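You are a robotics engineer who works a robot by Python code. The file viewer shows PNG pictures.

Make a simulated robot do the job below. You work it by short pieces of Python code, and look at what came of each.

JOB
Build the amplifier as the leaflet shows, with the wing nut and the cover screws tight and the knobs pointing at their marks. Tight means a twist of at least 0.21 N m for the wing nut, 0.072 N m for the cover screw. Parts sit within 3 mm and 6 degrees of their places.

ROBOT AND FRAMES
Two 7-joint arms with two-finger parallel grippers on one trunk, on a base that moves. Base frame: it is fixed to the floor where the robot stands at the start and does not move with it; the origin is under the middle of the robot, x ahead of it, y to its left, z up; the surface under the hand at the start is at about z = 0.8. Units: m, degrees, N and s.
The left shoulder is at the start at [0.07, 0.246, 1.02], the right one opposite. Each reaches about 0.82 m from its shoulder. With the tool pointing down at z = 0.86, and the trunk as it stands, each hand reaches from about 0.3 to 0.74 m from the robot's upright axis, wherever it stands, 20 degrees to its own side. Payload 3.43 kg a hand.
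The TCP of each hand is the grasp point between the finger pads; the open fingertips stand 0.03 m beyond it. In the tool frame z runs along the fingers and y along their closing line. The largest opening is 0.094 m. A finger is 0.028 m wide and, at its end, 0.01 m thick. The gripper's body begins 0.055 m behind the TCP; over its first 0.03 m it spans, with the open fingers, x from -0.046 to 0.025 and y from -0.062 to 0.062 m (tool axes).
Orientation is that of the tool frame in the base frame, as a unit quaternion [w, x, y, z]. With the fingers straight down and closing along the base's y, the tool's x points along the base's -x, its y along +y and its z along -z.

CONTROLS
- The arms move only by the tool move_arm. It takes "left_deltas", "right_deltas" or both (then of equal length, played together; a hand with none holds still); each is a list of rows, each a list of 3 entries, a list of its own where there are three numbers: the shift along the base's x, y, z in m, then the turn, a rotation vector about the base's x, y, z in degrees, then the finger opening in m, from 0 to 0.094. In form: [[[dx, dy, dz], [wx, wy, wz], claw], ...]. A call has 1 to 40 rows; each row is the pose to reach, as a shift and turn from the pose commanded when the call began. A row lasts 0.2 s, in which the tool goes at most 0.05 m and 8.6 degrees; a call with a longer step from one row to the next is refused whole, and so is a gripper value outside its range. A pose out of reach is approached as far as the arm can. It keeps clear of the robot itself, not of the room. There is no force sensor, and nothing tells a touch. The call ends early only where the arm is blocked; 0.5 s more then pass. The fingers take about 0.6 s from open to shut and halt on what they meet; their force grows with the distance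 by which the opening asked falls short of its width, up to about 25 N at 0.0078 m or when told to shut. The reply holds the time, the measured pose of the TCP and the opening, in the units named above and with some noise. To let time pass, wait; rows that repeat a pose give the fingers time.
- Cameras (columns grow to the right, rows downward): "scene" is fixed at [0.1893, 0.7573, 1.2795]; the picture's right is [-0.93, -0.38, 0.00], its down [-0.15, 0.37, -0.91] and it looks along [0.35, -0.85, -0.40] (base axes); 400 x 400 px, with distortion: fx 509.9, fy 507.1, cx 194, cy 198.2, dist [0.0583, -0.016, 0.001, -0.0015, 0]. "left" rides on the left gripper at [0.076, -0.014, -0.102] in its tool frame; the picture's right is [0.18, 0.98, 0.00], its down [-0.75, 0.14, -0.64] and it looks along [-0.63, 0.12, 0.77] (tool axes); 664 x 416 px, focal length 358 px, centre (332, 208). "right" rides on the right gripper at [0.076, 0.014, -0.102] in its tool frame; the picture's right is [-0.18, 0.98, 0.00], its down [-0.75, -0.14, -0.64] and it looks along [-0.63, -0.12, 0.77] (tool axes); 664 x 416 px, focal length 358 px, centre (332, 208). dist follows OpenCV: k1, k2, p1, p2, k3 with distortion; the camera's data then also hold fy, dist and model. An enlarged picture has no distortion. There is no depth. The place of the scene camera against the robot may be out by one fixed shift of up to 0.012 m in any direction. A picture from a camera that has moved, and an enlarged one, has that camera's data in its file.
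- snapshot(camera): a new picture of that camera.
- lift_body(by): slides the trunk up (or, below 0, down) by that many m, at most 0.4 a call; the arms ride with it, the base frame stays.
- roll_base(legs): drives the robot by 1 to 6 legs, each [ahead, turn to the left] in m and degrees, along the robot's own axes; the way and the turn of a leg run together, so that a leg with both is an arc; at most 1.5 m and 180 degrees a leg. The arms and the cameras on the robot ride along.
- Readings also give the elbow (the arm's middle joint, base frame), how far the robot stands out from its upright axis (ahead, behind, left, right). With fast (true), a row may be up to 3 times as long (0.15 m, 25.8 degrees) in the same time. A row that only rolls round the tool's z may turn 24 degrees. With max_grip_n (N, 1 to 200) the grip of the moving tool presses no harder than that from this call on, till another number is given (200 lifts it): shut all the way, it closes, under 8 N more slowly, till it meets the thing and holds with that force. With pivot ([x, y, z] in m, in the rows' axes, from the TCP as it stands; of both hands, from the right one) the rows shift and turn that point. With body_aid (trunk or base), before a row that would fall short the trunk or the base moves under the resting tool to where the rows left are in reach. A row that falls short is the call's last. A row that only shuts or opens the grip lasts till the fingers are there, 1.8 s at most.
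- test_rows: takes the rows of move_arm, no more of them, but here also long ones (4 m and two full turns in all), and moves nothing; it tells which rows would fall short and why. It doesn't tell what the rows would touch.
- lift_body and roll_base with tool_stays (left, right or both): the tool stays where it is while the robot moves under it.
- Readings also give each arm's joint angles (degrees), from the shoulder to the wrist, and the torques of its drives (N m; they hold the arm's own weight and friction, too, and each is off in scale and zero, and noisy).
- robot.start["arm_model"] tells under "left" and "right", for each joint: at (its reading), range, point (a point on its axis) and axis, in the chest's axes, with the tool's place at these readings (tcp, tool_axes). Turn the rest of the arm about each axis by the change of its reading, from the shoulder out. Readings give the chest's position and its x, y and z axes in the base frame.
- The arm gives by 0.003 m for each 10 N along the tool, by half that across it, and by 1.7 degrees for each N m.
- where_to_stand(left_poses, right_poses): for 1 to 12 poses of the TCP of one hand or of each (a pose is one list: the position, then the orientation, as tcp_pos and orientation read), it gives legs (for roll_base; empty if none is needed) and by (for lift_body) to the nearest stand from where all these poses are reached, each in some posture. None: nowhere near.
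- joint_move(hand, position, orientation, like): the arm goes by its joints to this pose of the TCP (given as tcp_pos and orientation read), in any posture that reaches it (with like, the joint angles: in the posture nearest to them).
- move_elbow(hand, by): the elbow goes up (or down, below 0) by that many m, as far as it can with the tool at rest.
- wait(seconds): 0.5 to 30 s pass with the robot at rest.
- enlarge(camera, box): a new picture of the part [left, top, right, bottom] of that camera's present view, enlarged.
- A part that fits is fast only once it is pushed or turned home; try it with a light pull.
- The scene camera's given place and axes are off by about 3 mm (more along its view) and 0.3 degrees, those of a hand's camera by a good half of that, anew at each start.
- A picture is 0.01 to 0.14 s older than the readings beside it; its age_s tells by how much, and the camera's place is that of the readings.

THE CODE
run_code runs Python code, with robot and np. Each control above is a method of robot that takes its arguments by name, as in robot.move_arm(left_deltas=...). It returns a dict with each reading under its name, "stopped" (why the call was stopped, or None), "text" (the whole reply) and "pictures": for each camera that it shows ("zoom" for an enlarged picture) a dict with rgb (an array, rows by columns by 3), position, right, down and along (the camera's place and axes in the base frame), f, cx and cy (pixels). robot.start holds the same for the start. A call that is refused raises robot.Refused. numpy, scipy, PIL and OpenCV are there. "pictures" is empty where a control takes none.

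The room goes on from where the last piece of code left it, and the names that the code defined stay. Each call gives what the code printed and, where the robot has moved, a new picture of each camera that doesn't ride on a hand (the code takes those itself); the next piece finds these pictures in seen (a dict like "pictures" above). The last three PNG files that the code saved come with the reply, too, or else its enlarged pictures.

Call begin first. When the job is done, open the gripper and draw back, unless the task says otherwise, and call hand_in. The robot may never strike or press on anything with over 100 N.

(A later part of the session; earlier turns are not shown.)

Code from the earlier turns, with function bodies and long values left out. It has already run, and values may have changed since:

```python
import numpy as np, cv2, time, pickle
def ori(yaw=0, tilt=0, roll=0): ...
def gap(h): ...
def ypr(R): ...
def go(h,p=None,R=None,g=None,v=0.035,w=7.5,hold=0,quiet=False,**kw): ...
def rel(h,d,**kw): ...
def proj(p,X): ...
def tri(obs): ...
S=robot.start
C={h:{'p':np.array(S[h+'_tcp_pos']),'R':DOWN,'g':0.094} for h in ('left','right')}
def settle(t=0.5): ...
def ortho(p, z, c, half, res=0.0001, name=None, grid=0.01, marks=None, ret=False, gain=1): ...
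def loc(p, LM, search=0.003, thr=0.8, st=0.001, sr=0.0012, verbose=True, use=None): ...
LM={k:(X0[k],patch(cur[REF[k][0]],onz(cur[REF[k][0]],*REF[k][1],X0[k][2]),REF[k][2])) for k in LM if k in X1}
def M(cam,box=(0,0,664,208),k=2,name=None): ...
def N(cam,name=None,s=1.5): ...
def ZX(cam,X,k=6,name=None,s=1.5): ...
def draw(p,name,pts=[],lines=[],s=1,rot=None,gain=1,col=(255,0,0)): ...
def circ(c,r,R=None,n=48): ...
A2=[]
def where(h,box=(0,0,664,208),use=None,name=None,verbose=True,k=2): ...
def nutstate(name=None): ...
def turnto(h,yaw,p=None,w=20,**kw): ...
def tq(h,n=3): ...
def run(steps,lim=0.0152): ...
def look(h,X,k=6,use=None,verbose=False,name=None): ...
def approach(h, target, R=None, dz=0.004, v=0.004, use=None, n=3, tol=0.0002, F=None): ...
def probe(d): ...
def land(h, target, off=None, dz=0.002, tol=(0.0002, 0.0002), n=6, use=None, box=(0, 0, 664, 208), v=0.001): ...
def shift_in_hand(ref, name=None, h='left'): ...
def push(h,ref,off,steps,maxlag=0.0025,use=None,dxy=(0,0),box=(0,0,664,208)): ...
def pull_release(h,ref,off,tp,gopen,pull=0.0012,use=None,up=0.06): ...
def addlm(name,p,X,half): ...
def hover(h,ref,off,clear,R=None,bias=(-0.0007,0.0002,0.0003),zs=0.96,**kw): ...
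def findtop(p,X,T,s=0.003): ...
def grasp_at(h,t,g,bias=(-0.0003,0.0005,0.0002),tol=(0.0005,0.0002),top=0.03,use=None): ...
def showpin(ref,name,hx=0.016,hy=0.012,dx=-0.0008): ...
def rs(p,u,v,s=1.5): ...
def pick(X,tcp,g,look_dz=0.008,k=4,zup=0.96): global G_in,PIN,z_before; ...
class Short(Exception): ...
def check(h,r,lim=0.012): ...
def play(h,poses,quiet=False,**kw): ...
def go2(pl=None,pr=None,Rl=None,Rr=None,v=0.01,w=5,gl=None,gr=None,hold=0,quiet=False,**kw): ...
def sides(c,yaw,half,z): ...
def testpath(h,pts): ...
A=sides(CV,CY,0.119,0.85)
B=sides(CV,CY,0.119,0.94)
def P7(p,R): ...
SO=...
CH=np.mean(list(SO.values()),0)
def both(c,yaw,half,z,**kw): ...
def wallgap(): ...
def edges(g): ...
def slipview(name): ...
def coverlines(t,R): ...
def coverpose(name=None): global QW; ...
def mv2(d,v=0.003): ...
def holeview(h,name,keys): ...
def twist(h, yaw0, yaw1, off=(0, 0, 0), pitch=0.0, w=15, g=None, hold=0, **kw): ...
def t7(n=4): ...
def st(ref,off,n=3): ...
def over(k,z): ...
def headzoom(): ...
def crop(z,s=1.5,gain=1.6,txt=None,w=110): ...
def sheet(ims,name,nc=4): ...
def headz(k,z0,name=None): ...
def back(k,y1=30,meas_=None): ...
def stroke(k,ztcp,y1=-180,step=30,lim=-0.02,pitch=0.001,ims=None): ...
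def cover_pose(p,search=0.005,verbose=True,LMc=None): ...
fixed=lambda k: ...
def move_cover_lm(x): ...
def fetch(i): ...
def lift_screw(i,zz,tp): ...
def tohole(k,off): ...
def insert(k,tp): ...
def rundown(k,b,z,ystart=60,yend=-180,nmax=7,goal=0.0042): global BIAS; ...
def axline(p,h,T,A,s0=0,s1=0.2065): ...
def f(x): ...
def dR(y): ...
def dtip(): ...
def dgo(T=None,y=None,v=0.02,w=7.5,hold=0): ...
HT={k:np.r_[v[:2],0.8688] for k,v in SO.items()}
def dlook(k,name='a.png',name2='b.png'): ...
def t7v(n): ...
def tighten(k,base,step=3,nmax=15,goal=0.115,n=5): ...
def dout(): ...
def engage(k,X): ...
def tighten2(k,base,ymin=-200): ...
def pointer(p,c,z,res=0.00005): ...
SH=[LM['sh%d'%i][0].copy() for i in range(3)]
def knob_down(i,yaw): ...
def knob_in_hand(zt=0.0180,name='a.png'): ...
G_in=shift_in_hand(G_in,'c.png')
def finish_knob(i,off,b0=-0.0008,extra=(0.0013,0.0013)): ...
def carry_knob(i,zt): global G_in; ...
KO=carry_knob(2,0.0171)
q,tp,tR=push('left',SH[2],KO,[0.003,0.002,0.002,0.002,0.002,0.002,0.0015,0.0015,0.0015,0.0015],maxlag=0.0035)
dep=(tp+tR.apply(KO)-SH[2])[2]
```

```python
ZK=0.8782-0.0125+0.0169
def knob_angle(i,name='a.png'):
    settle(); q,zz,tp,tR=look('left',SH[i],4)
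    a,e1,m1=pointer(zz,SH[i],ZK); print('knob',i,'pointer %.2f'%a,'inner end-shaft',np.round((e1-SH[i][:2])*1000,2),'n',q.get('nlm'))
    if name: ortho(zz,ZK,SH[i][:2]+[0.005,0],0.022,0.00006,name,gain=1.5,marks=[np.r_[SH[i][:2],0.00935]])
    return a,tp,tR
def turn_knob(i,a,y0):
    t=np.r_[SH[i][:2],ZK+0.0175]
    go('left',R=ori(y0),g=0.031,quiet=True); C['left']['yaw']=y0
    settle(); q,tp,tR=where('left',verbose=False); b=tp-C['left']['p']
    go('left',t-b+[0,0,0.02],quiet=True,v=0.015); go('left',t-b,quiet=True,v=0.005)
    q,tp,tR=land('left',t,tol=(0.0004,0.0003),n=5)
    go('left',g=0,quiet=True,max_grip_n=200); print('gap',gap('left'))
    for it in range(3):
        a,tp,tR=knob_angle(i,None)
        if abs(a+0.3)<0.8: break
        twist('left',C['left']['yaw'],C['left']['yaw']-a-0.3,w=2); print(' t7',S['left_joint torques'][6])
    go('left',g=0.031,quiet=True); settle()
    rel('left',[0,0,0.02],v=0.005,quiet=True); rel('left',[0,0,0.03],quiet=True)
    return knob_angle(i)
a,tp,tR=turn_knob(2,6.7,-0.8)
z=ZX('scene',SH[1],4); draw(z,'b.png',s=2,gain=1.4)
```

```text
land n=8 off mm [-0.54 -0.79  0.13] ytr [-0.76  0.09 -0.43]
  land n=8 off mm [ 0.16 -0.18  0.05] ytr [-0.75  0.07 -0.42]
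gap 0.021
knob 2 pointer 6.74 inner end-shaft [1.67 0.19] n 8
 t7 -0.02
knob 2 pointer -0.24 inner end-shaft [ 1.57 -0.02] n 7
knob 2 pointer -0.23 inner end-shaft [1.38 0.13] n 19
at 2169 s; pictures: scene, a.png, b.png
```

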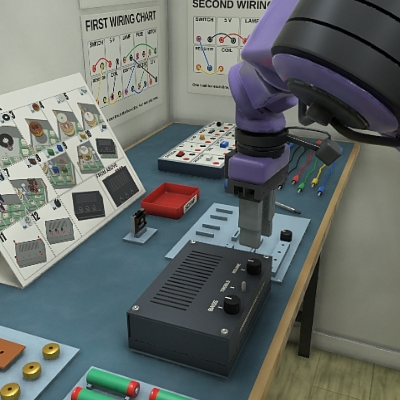

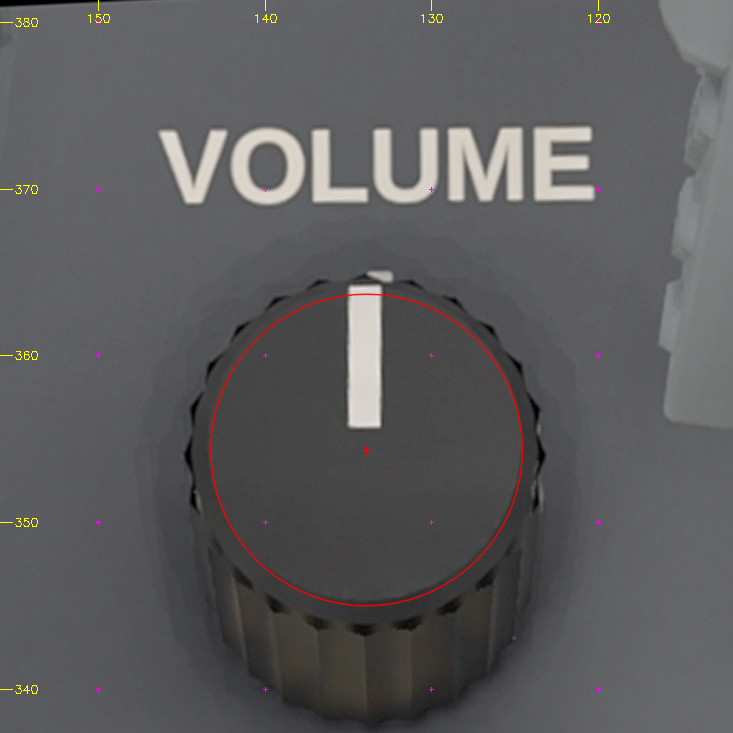

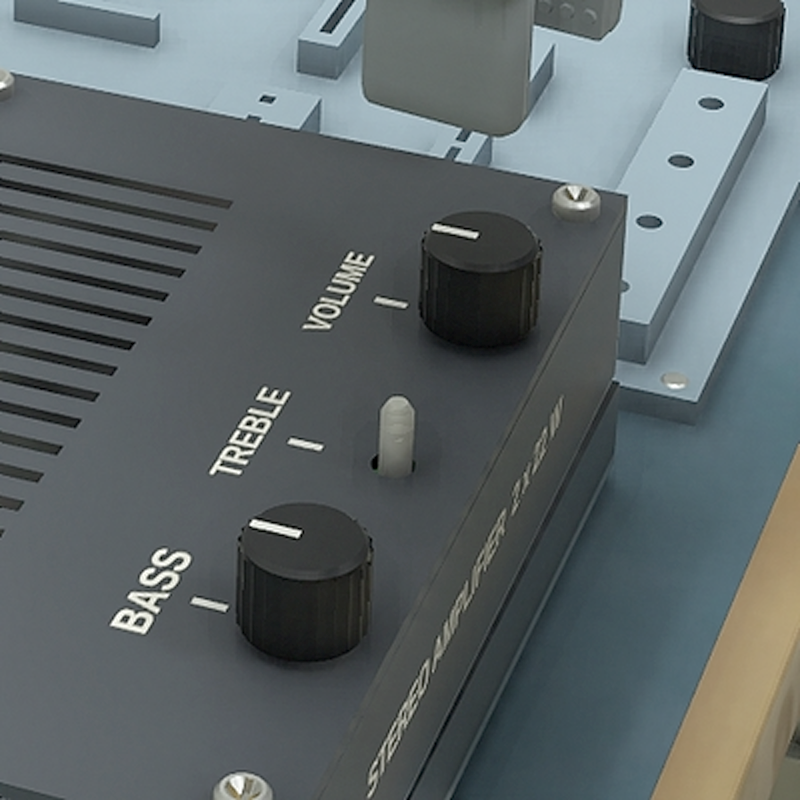

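```python
rel('left',[0,0,0.02],quiet=True)
go('left',(0.36,-0.05,0.96),ori(-50),quiet=True)
zz,tp,tR=knob_down(0,-85.7)
zt=tp[2]-0.8229; print(zt)
a,c1,c2,_=knob_in_hand(zt,name='b.png')
```

```text
(7, 'every row is in reach')
  land n=4 off mm [-0.66 -0.47  1.02] ytr [-85.68   0.13   0.03]
  land n=4 off mm [-0.17  0.56 -0.36] ytr [-85.72   0.22   0.02]
  land n=4 off mm [-0.1   0.06 -0.25] ytr [-85.72   0.22   0.02]
tcp-target [ 0.1  -0.06  0.24] [-85.7244   0.2161   0.0196]
0.017340168535171174
pointer 67.60 by pointer [ 0.04 -0.27] by rim [-0.   -0.15] r 9.32 e 0.04
at 2179 s; pictures: scene, a.png, b.png
```

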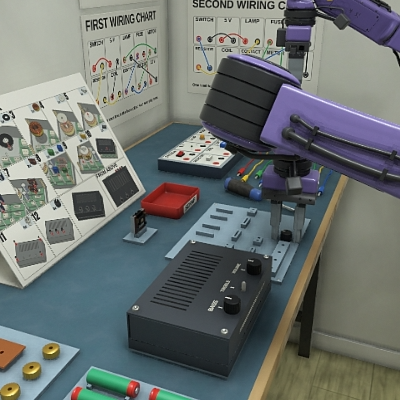

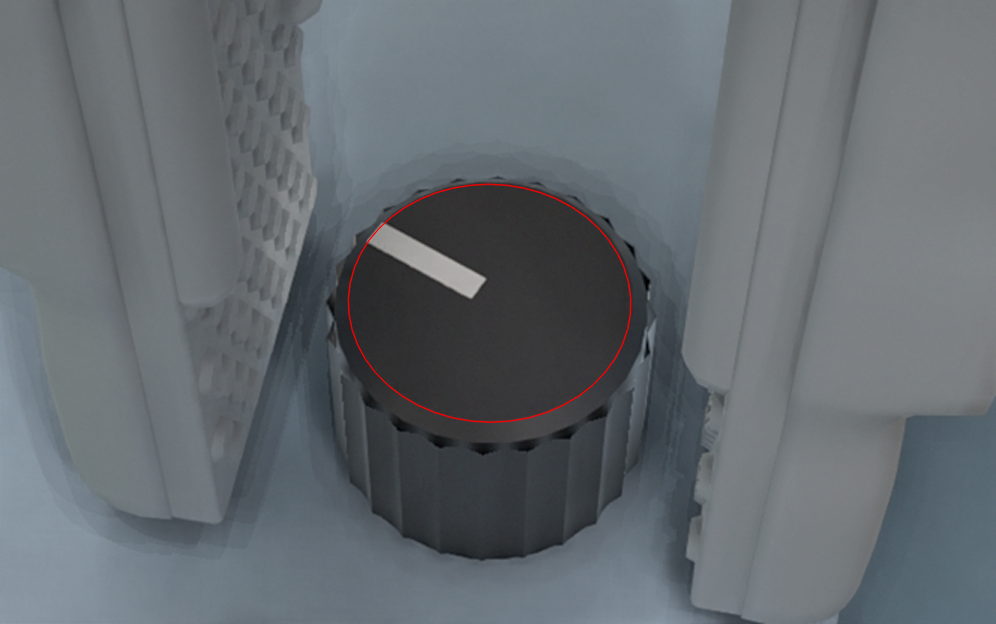

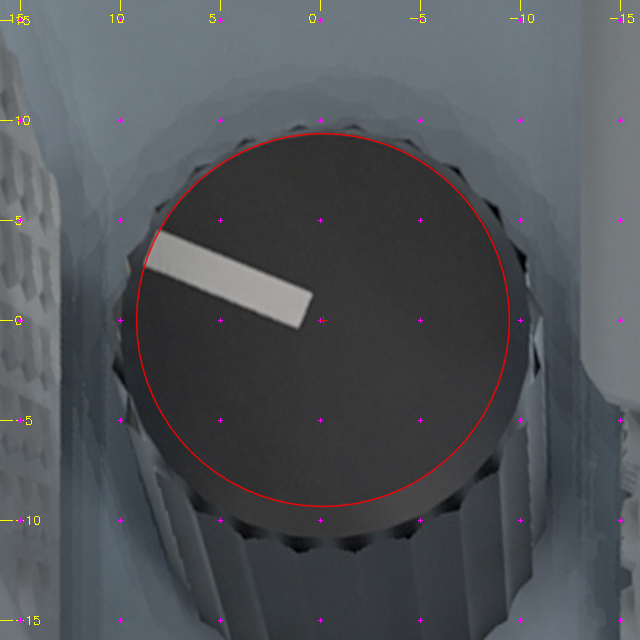

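```python
KO=carry_knob(1,zt); print(S['left_joint angles'],S['left_elbow'])
```

```text
0.0198
pointer 67.43 by pointer [ 0.13 -0.09] by rim [0.31 0.01] r 9.51 e 0.01
  land n=8 off mm [-0.67 -0.19  0.56] ytr [-67.69   0.04  -0.05]
  land n=9 off mm [ 0.01  0.3  -0.49] ytr [-67.71   0.1   -0.07]
[-0.01 -0.3   2.49] [-0.0001 -0.0002 -0.0003] [-67.7096   0.1013  -0.0673]
[123.1, 60.4, 65.0, 134.3, -45.4, -98.8, 31.6] [0.2098, 0.4846, 1.1413]
at 2191 s; pictures: scene, c.png, a.png, b.png
```

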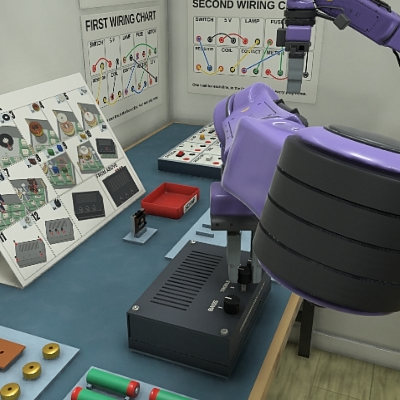

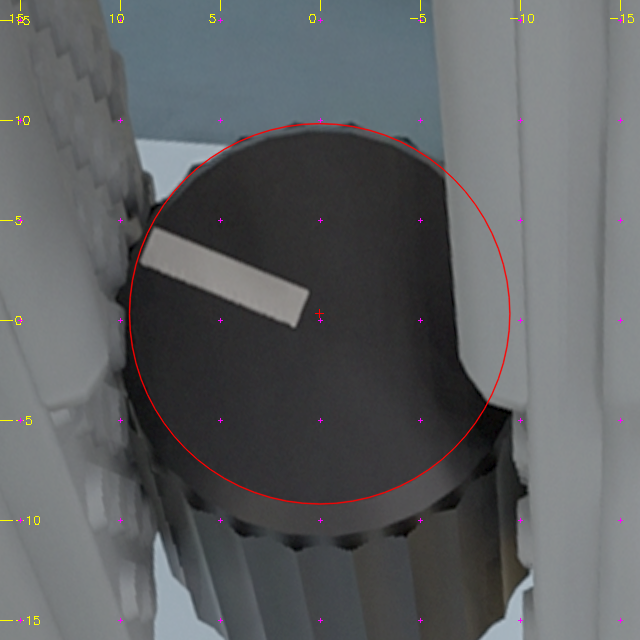

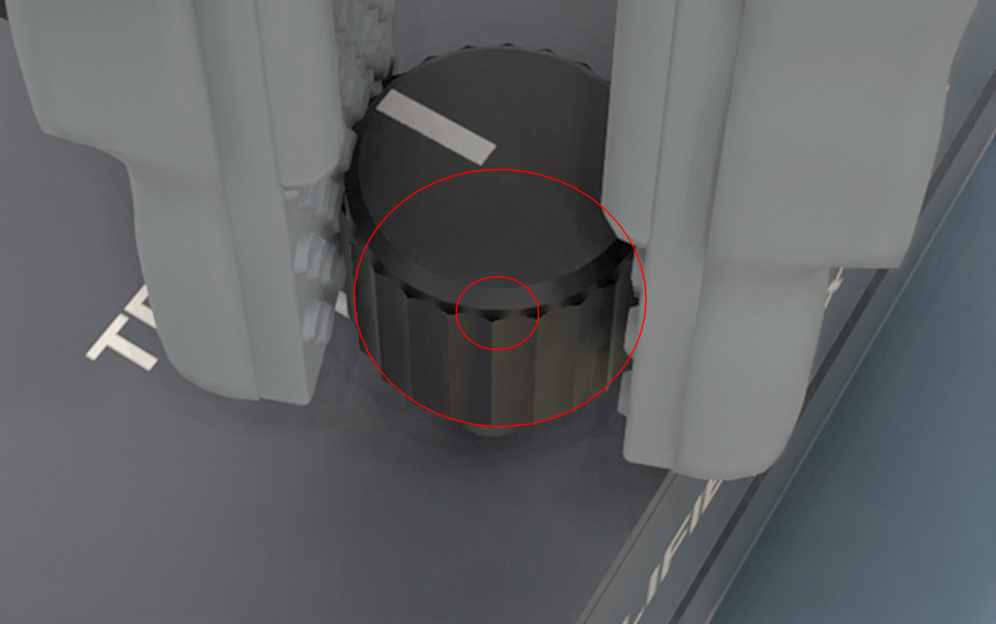

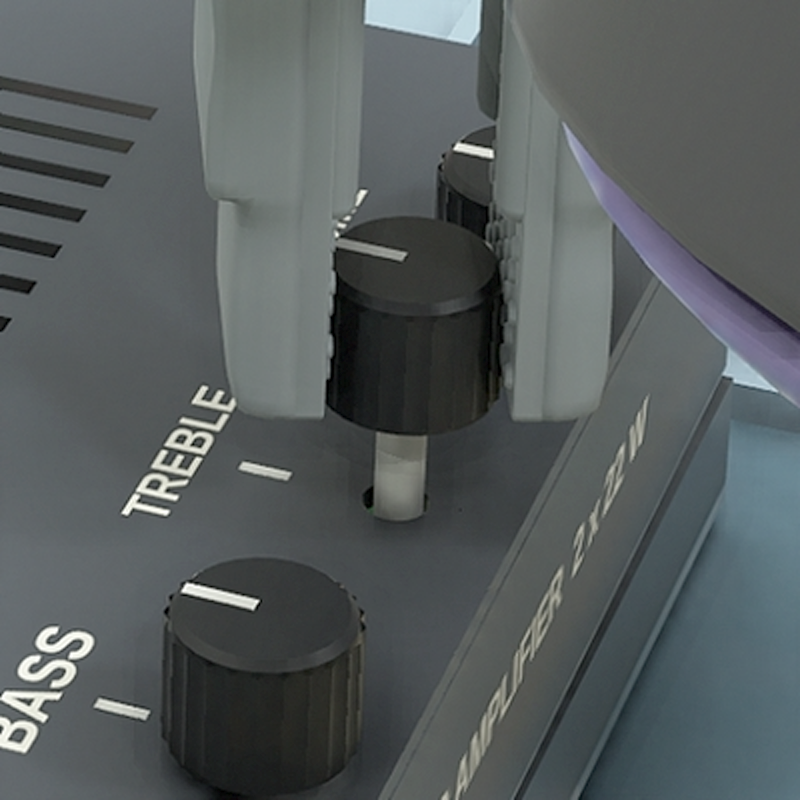

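```python
q,tp,tR=push('left',SH[1],KO,[0.003,0.002,0.002,0.002,0.002,0.002,0.0015,0.0015,0.0015,0.0015,0.0013],maxlag=0.0035)
_=shift_in_hand(G_in,'c.png')
dep=(tp+tR.apply(KO)-SH[1])[2]
if dep<-0.0118: finish_knob(1,KO,b0=-0.0005,extra=(0.0012,))
```

```text
push n=8 pin-ref mm [-0.08  0.41 -1.3 ] true-cmd [-0.23  0.5  -1.06] ytr [-67.68   0.16  -0.03] gap 0.0198 tq [9.81, -1.26, 6.97, -0.73] 
  push n=8 pin-ref mm [ 0.09  0.23 -3.56] true-cmd [-0.03  0.26 -1.32] ytr [-67.68   0.05  -0.04] gap 0.0198 tq [9.91, -0.77, 6.75, -0.57] 
  push n=8 pin-ref mm [ 0.18  0.14 -5.85] true-cmd [ 0.07  0.16 -1.61] ytr [-67.67   0.02  -0.04] gap 0.0198 tq [9.95, -1.06, 6.91, -0.69] 
  push n=8 pin-ref mm [ 0.21  0.12 -6.84] true-cmd [ 0.12  0.16 -0.61] ytr [-67.69   0.04  -0.1 ] gap 0.0198 tq [9.9, -1.09, 6.96, -0.73] 
  push n=8 pin-ref mm [ 0.36  0.07 -9.12] true-cmd [ 0.28  0.1  -0.89] ytr [-67.7    0.03  -0.1 ] gap 0.0198 tq [9.8, -0.72, 7.14, -0.73] 
  push n=8 pin-ref mm [  0.33   0.07 -11.58] true-cmd [ 0.21  0.09 -1.35] ytr [-67.67   0.04  -0.04] gap 0.0198 tq [9.77, -1.11, 6.81, -0.49] 
  push n=8 pin-ref mm [  0.33   0.   -12.55] true-cmd [ 0.23  0.07 -0.82] ytr [-67.7   0.1  -0.1] gap 0.0198 tq [9.87, -0.9, 6.99, -0.5] 
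  push n=8 pin-ref mm [  0.24  -0.1  -12.55] true-cmd [ 0.04 -0.05  0.68] ytr [-67.66   0.15   0.07] gap 0.0198 tq [8.51, -0.93, 5.38, 0.36] 
  push n=8 pin-ref mm [  0.24  -0.11 -12.57] true-cmd [ 0.02 -0.06  2.17] ytr [-67.65   0.15   0.12] gap 0.0198 tq [7.33, -1.43, 3.75, 1.06] 
  push n=8 pin-ref mm [  0.25  -0.1  -12.58] true-cmd [ 0.04 -0.05  3.66] ytr [-67.66   0.15   0.09] gap 0.0198 tq [6.31, -1.4, 2.7, 0.71] 
  push n=8 pin-ref mm [  0.26  -0.1  -12.57] true-cmd [ 0.03 -0.05  4.86] ytr [-67.66   0.15   0.12] gap 0.0198 tq [5.58, -1.56, 2.03, 0.94] 
  push n=8 pin-ref mm [  0.26  -0.1  -12.54] true-cmd [ 0.16 -0.05 -1.67] ytr [-67.67   0.08  -0.08] gap 0.0198 tq [10.63, -1.21, 7.83, -1.12] 
  push n=8 pin-ref mm [  0.27  -0.1  -12.6 ] true-cmd [ 0.07 -0.03  2.67] ytr [-67.69   0.17   0.07] gap 0.0198 tq [7.88, -0.8, 4.49, 0.14] 
pointer -0.25 inner end-shaft [1.18 0.08]
at 2212 s; pictures: scene, c.png, a.png, b.png
```

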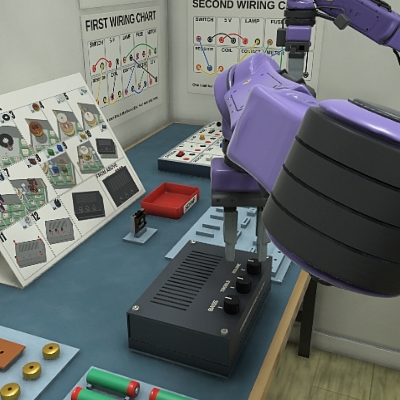

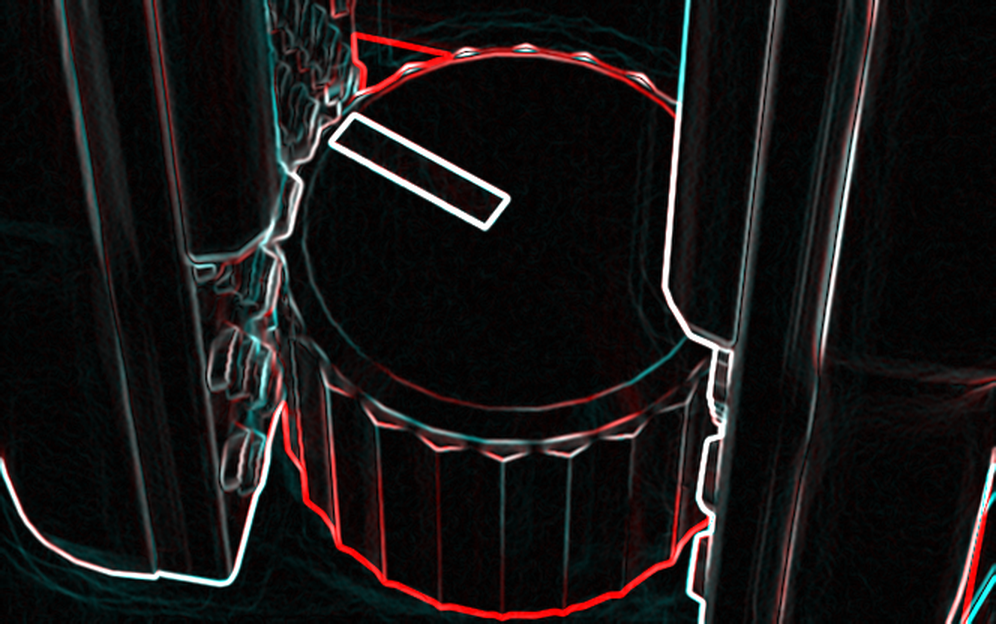

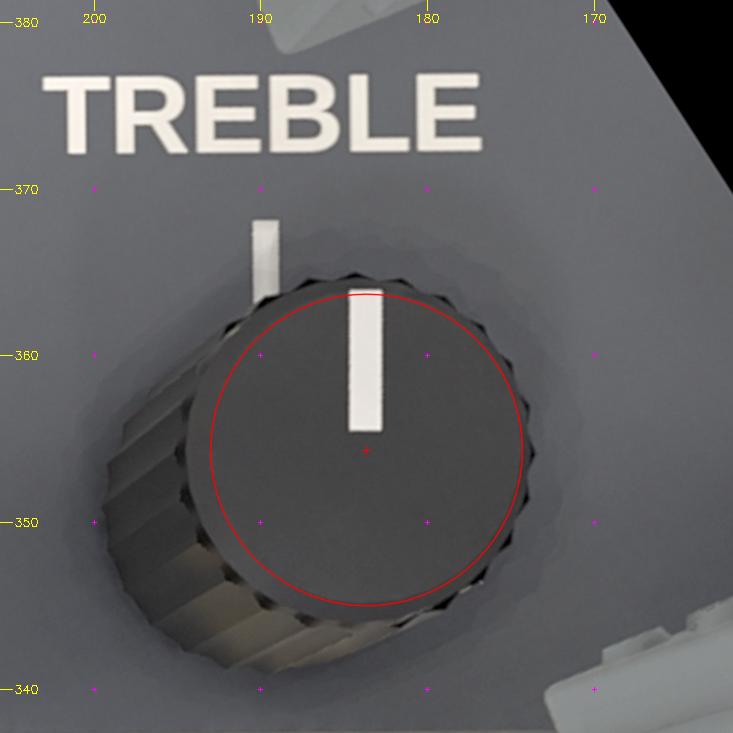

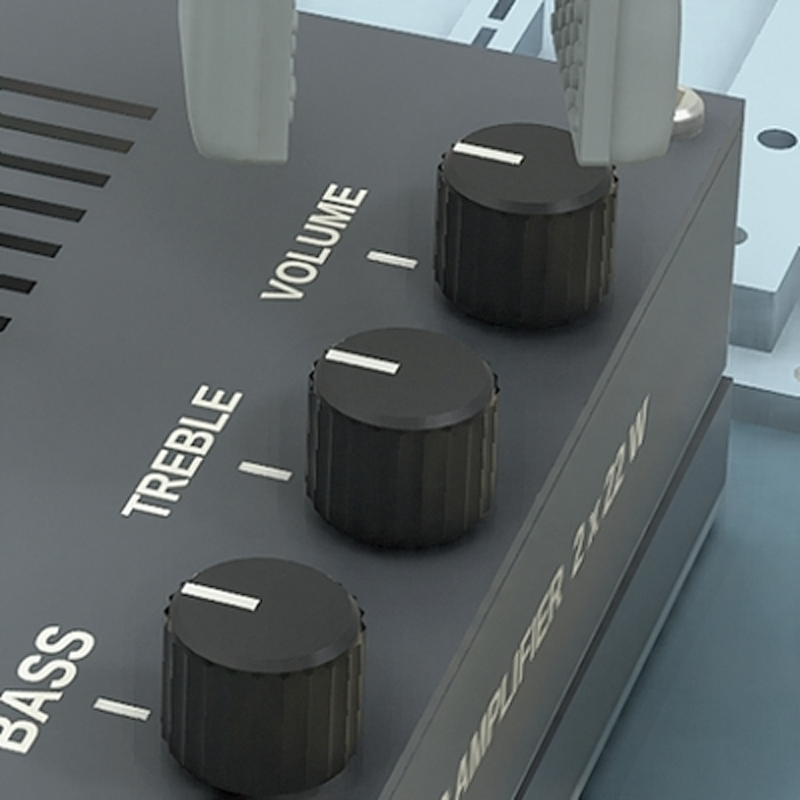

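```python
rel('left',[0,0,0.04],quiet=True,g=0.09)
go('left',(0.43,0.184,1.03),ori(0),quiet=True); settle(1.0)
A=M('left',(0,0,664,312),3); A=loc(A,LM,use=fixed); x=cover_pose(A)
go('left',(0.40,0.10,1.02),ori(-90),quiet=True); go('left',(0.40,0.16,1.03),quiet=True); settle(1.0)
B=M('left',(0,0,664,312),3); B=loc(B,LM)
A2=loc(A,LM)
for i in range(3):
    a1,e1,m1=pointer(A2,SH[i],ZK); 
    try:
        a2,e2,m2=pointer(B,SH[i],ZK)
        X,e=tri([(A2,*proj(A2,np.r_[e1,ZK])),(B,*proj(B,np.r_[e2,ZK]))]); print(i,round(a1,1),round(a2,1),np.round(X,4),e)
    except Exception as ex: print(i,a1,ex)
ortho(A2,0.8688,CH,(0.08,0.115),0.0002,'a.png',marks=[np.r_[v[:2],0.0029] for v in SO.values()],gain=1.6,grid=0)
z=ZX('scene',(0.41,0.184,0.85),2.4); draw(z,'b.png',s=2,gain=1.3)
```

```text
Traceback (most recent call last):
  File "code192", line 3, in <module>
    A=M('left',(0,0,664,312),3); A=loc(A,LM,use=fixed); x=cover_pose(A)
Refused: 884 is not a number from 0 to 664
at 2216 s; pictures: scene, 5137_zoom.png, 5138_zoom.png, 5139_zoom.png
```

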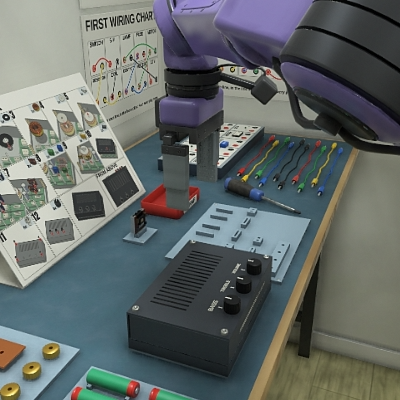

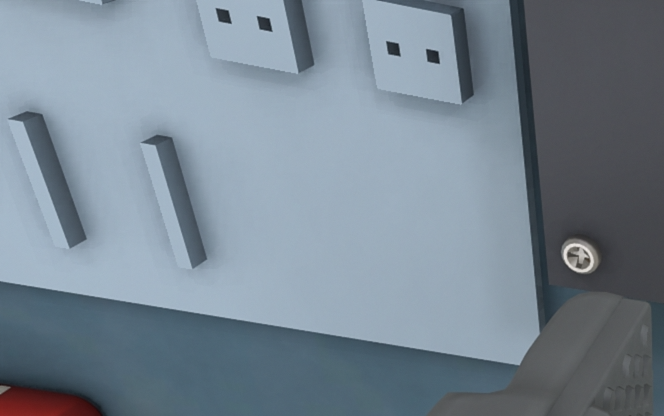

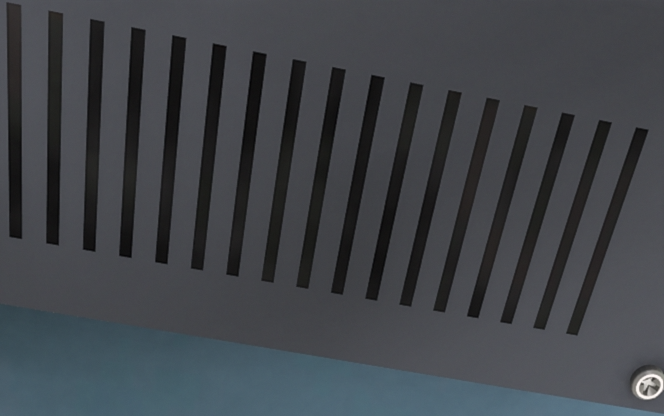

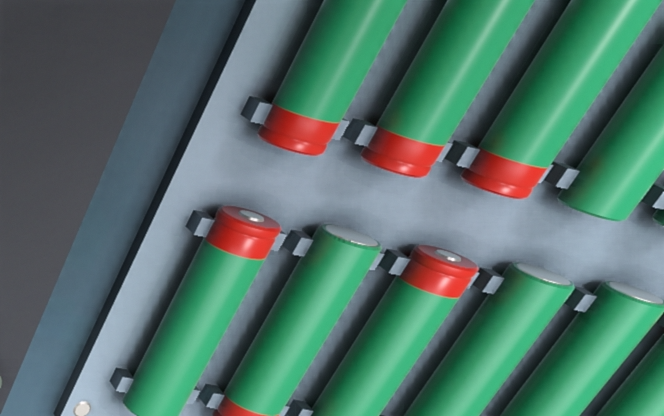

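```python
go('left',(0.37,0.184,1.02),ori(0),quiet=True); settle(1.0)
A=M('left',(0,0,664,312),4); A=loc(A,LM,use=fixed); x=cover_pose(A)
go('left',(0.37,0.21,1.02),ori(-90),quiet=True); settle(1.0)
B=M('left',(0,0,664,312),4); B=loc(B,LM)
A2=loc(A,LM)
for i in range(3):
    a1,e1,m1=pointer(A2,SH[i],ZK)
    try:
        a2,e2,m2=pointer(B,SH[i],ZK)
        X,e=tri([(A2,*proj(A2,np.r_[e1,ZK])),(B,*proj(B,np.r_[e2,ZK]))]); print(i,round(a1,1),round(a2,1),np.round(X,4),e)
    except Exception as ex: print(i,a1,ex)
ortho(A2,0.8688,CH,(0.08,0.115),0.0002,'a.png',marks=[np.r_[v[:2],0.0029] for v in SO.values()],gain=1.6,grid=0)
ortho(B,0.8688,CH,(0.08,0.115),0.0002,'b.png',marks=[np.r_[v[:2],0.0029] for v in SO.values()],gain=1.6,grid=0)
```

```text
loc n=7/7 med 0.16 px dpos mm [-0.82  0.21 -0.13] deg [0.   0.03 0.03]
cover n=20 shift mm [ 0.35 -0.73] rot deg -0.03 res 0.04
  at holes {'BL': [0.41, -0.76], 'BR': [0.3, -0.76], 'FL': [0.4, -0.7], 'FR': [0.3, -0.7]}
loc n=24/24 med 0.40 px dpos mm [-0.89  2.25 -1.1 ] deg [-0.17  0.08 -0.19]
loc n=25/25 med 0.36 px dpos mm [-0.43  1.69 -0.11] deg [ 0.01 -0.17 -0.12]
0 -0.5 -0.2 [0.3552 0.2339 0.8833] [0.0242 0.0242]
1 -0.4 -0.2 [0.3553 0.1841 0.8834] [0.0149 0.0149]
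2 -0.2 -0.0 [0.3554 0.1341 0.8835] [0.0238 0.0238]
at 2222 s; pictures: scene, a.png, b.png
```

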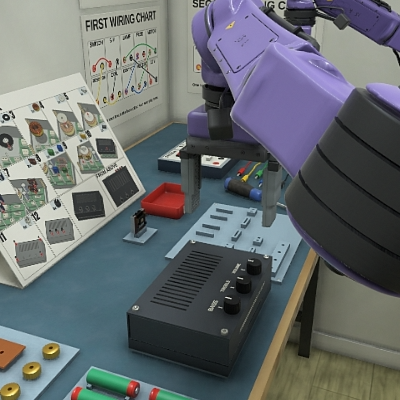

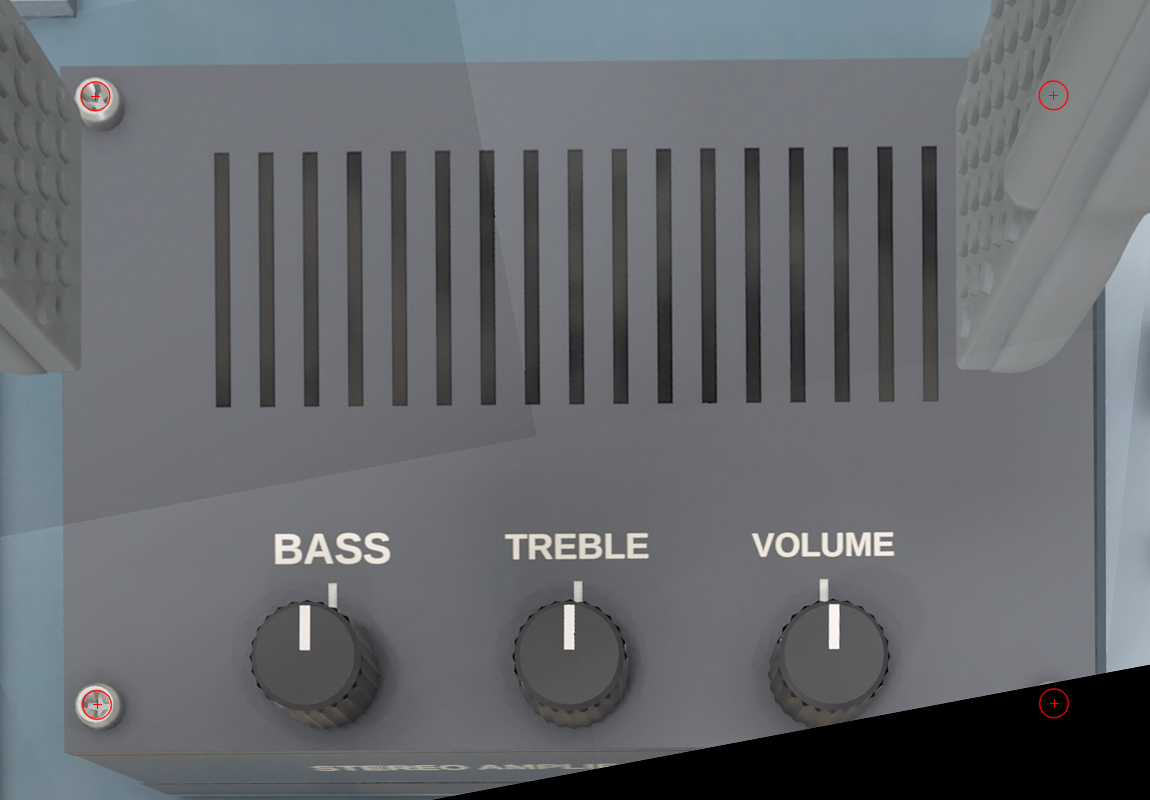

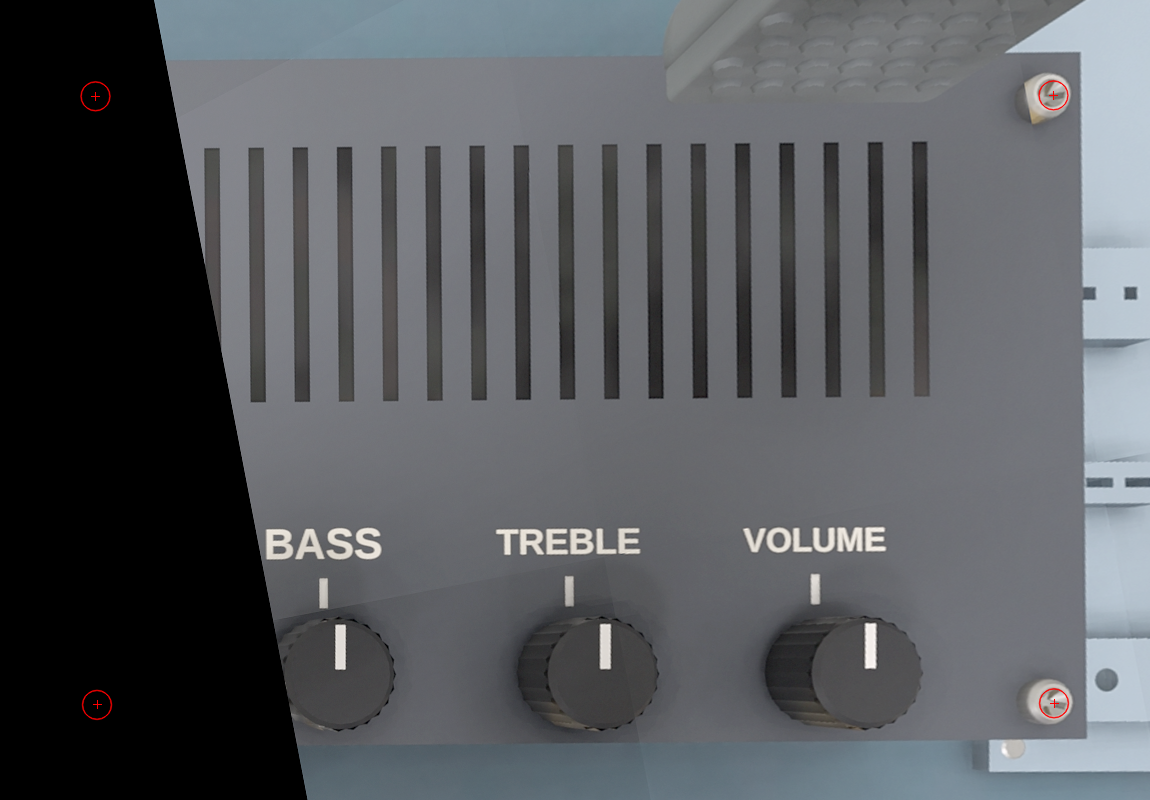

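```python
ims=[]
for k,exp in (('FL',-5),('BL',-11),('BR',-9),('FR',-22)):
    go('left',np.r_[SO[k][:2]+[0.045,0],0.99],ori(0),quiet=True); settle()
    q,zz,tp,tR=look('left',HT[k],6)
    im=ortho(zz,0.8688,SO[k],0.0066,0.00004,None,grid=0,gain=1.2)
    a=np.radians(exp); cv2.line(im,(165,165),(int(165-150*np.sin(a)),int(165-150*np.cos(a))),(255,0,0),1); cv2.putText(im,k,(4,16),0,0.5,(255,255,0),1); ims.append(im)
sheet(ims,'a.png')
C['left']['yaw']=0
print(testpath('left',[(np.array([0.42,0.25,1.08]),ori(0)),(np.array([0.42,0.40,1.13]),ori(-10))]))
go('left',(0.42,0.25,1.08),ori(0),g=0.094); go('left',(0.42,0.40,1.13),ori(-10)); go('right',g=0.094); settle(2)
print(S['left_elbow'],S['left_joint angles'])
z=ZX('scene',(0.41,0.184,0.85),2.4); draw(z,'b.png',s=2,gain=1.3)
p=N('scene','c.png',2)
```

```text
(8, 'every row is in reach')
left t=2234.7 p [0.4205 0.2495 1.0787] ytr [-0.11 -0.11 -0.  ] gap 0.0939 err mm [ 0.5 -0.5 -1.3] deg [ 0.    0.11 -0.11] stopped: None
left t=2236.2 p [0.4188 0.3992 1.1282] ytr [-9.98 -0.08 -0.35] gap 0.0939 err mm [-1.2 -0.8 -1.8] deg [-0.33  0.14  0.02] stopped: None
right t=2236.8 p [ 0.4218 -0.3816  1.0598] ytr [ 9.98  0.1  -0.12] gap 0.0937 err mm [ 1.8 -1.6 -0.2] deg [-0.1  -0.12 -0.02] stopped: None
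[0.1331, 0.5022, 1.183] [157.7, 66.9, 50.3, 95.2, -5.1, -146.7, 73.7]
at 2239 s; pictures: scene, a.png, b.png, c.png
```

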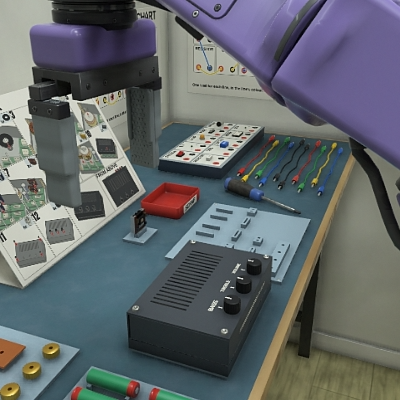

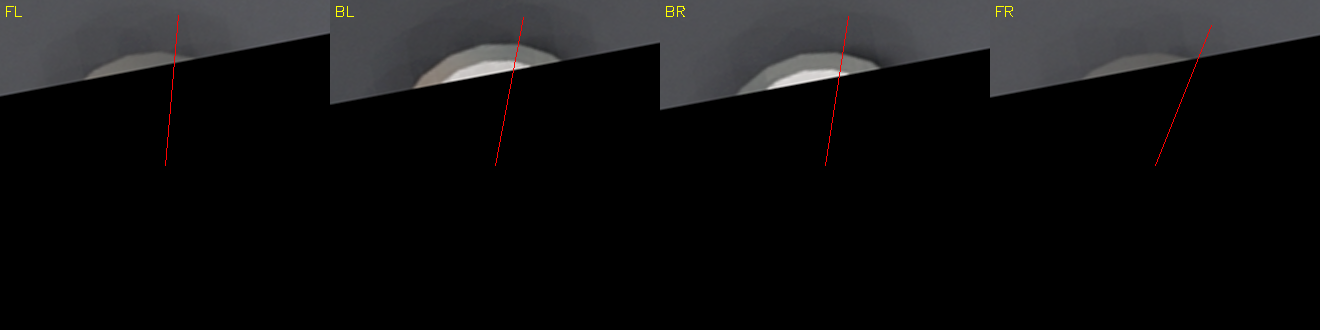

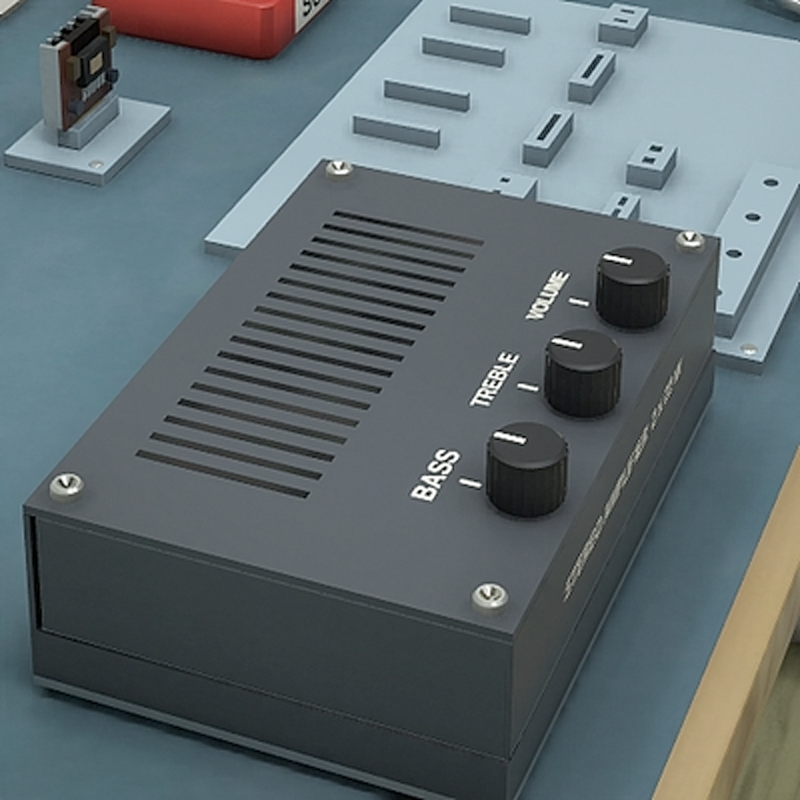

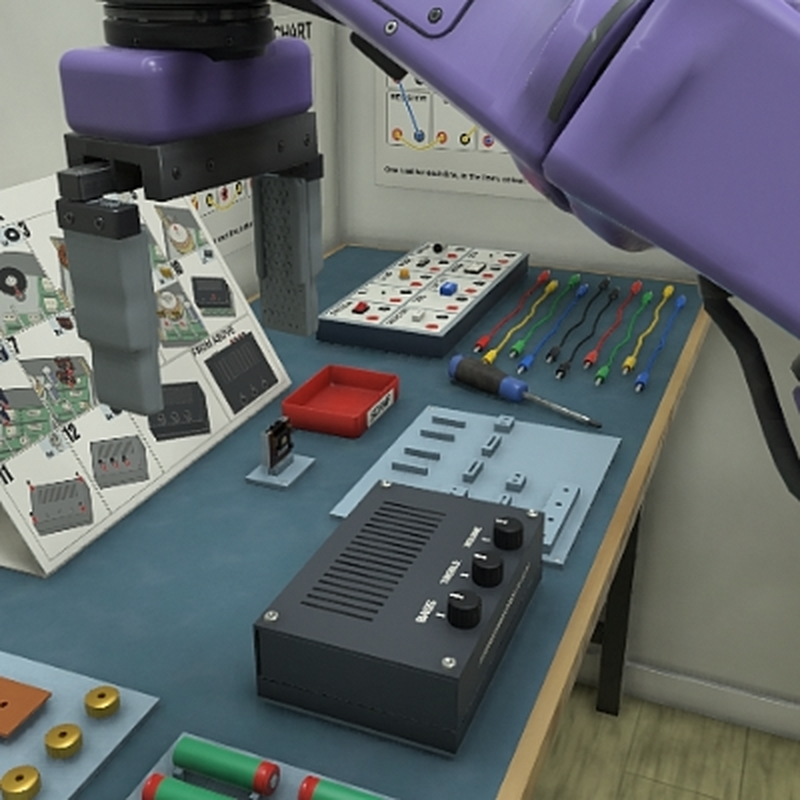

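```python
ims=[]
go('left',(0.42,0.28,1.05),ori(0),quiet=True)
for k,exp in (('FL',-5),('BL',-11),('BR',-9),('FR',-22)):
    go('left',np.r_[SO[k][:2]+[0.02,0],0.99],ori(0),quiet=True); settle()
    q,zz,tp,tR=look('left',HT[k],6)
    im=ortho(zz,0.8688,SO[k],0.0066,0.00004,None,grid=0,gain=1.0)
    a=np.radians(exp); cv2.line(im,(165,165),(int(165-150*np.sin(a)),int(165-150*np.cos(a))),(255,0,0),1); cv2.putText(im,k,(4,16),0,0.5,(255,255,0),1); ims.append(im)
sheet(ims,'a.png')
go('left',(0.42,0.25,1.08),ori(0),quiet=True); go('left',(0.42,0.40,1.13),ori(-10)); settle(2)
```

```text
left t=2251.5 p [0.4191 0.3995 1.1285] ytr [-10.21  -0.35   0.08] gap 0.0939 err mm [-0.9 -0.5 -1.5] deg [ 0.14  0.33 -0.21] stopped: None
at 2254 s; pictures: scene, a.png
```

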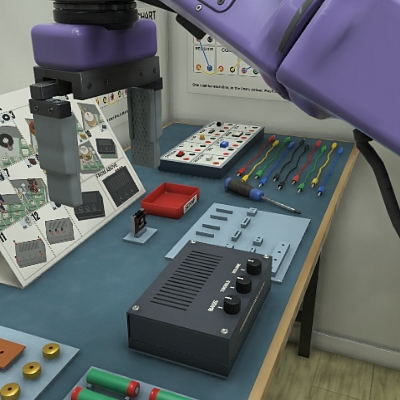

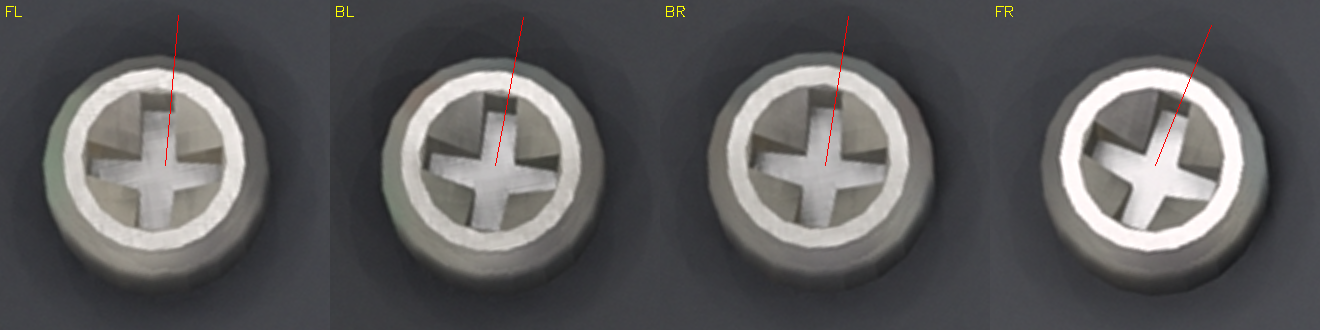

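Request:
hand_in()

```text
Handed in.
```

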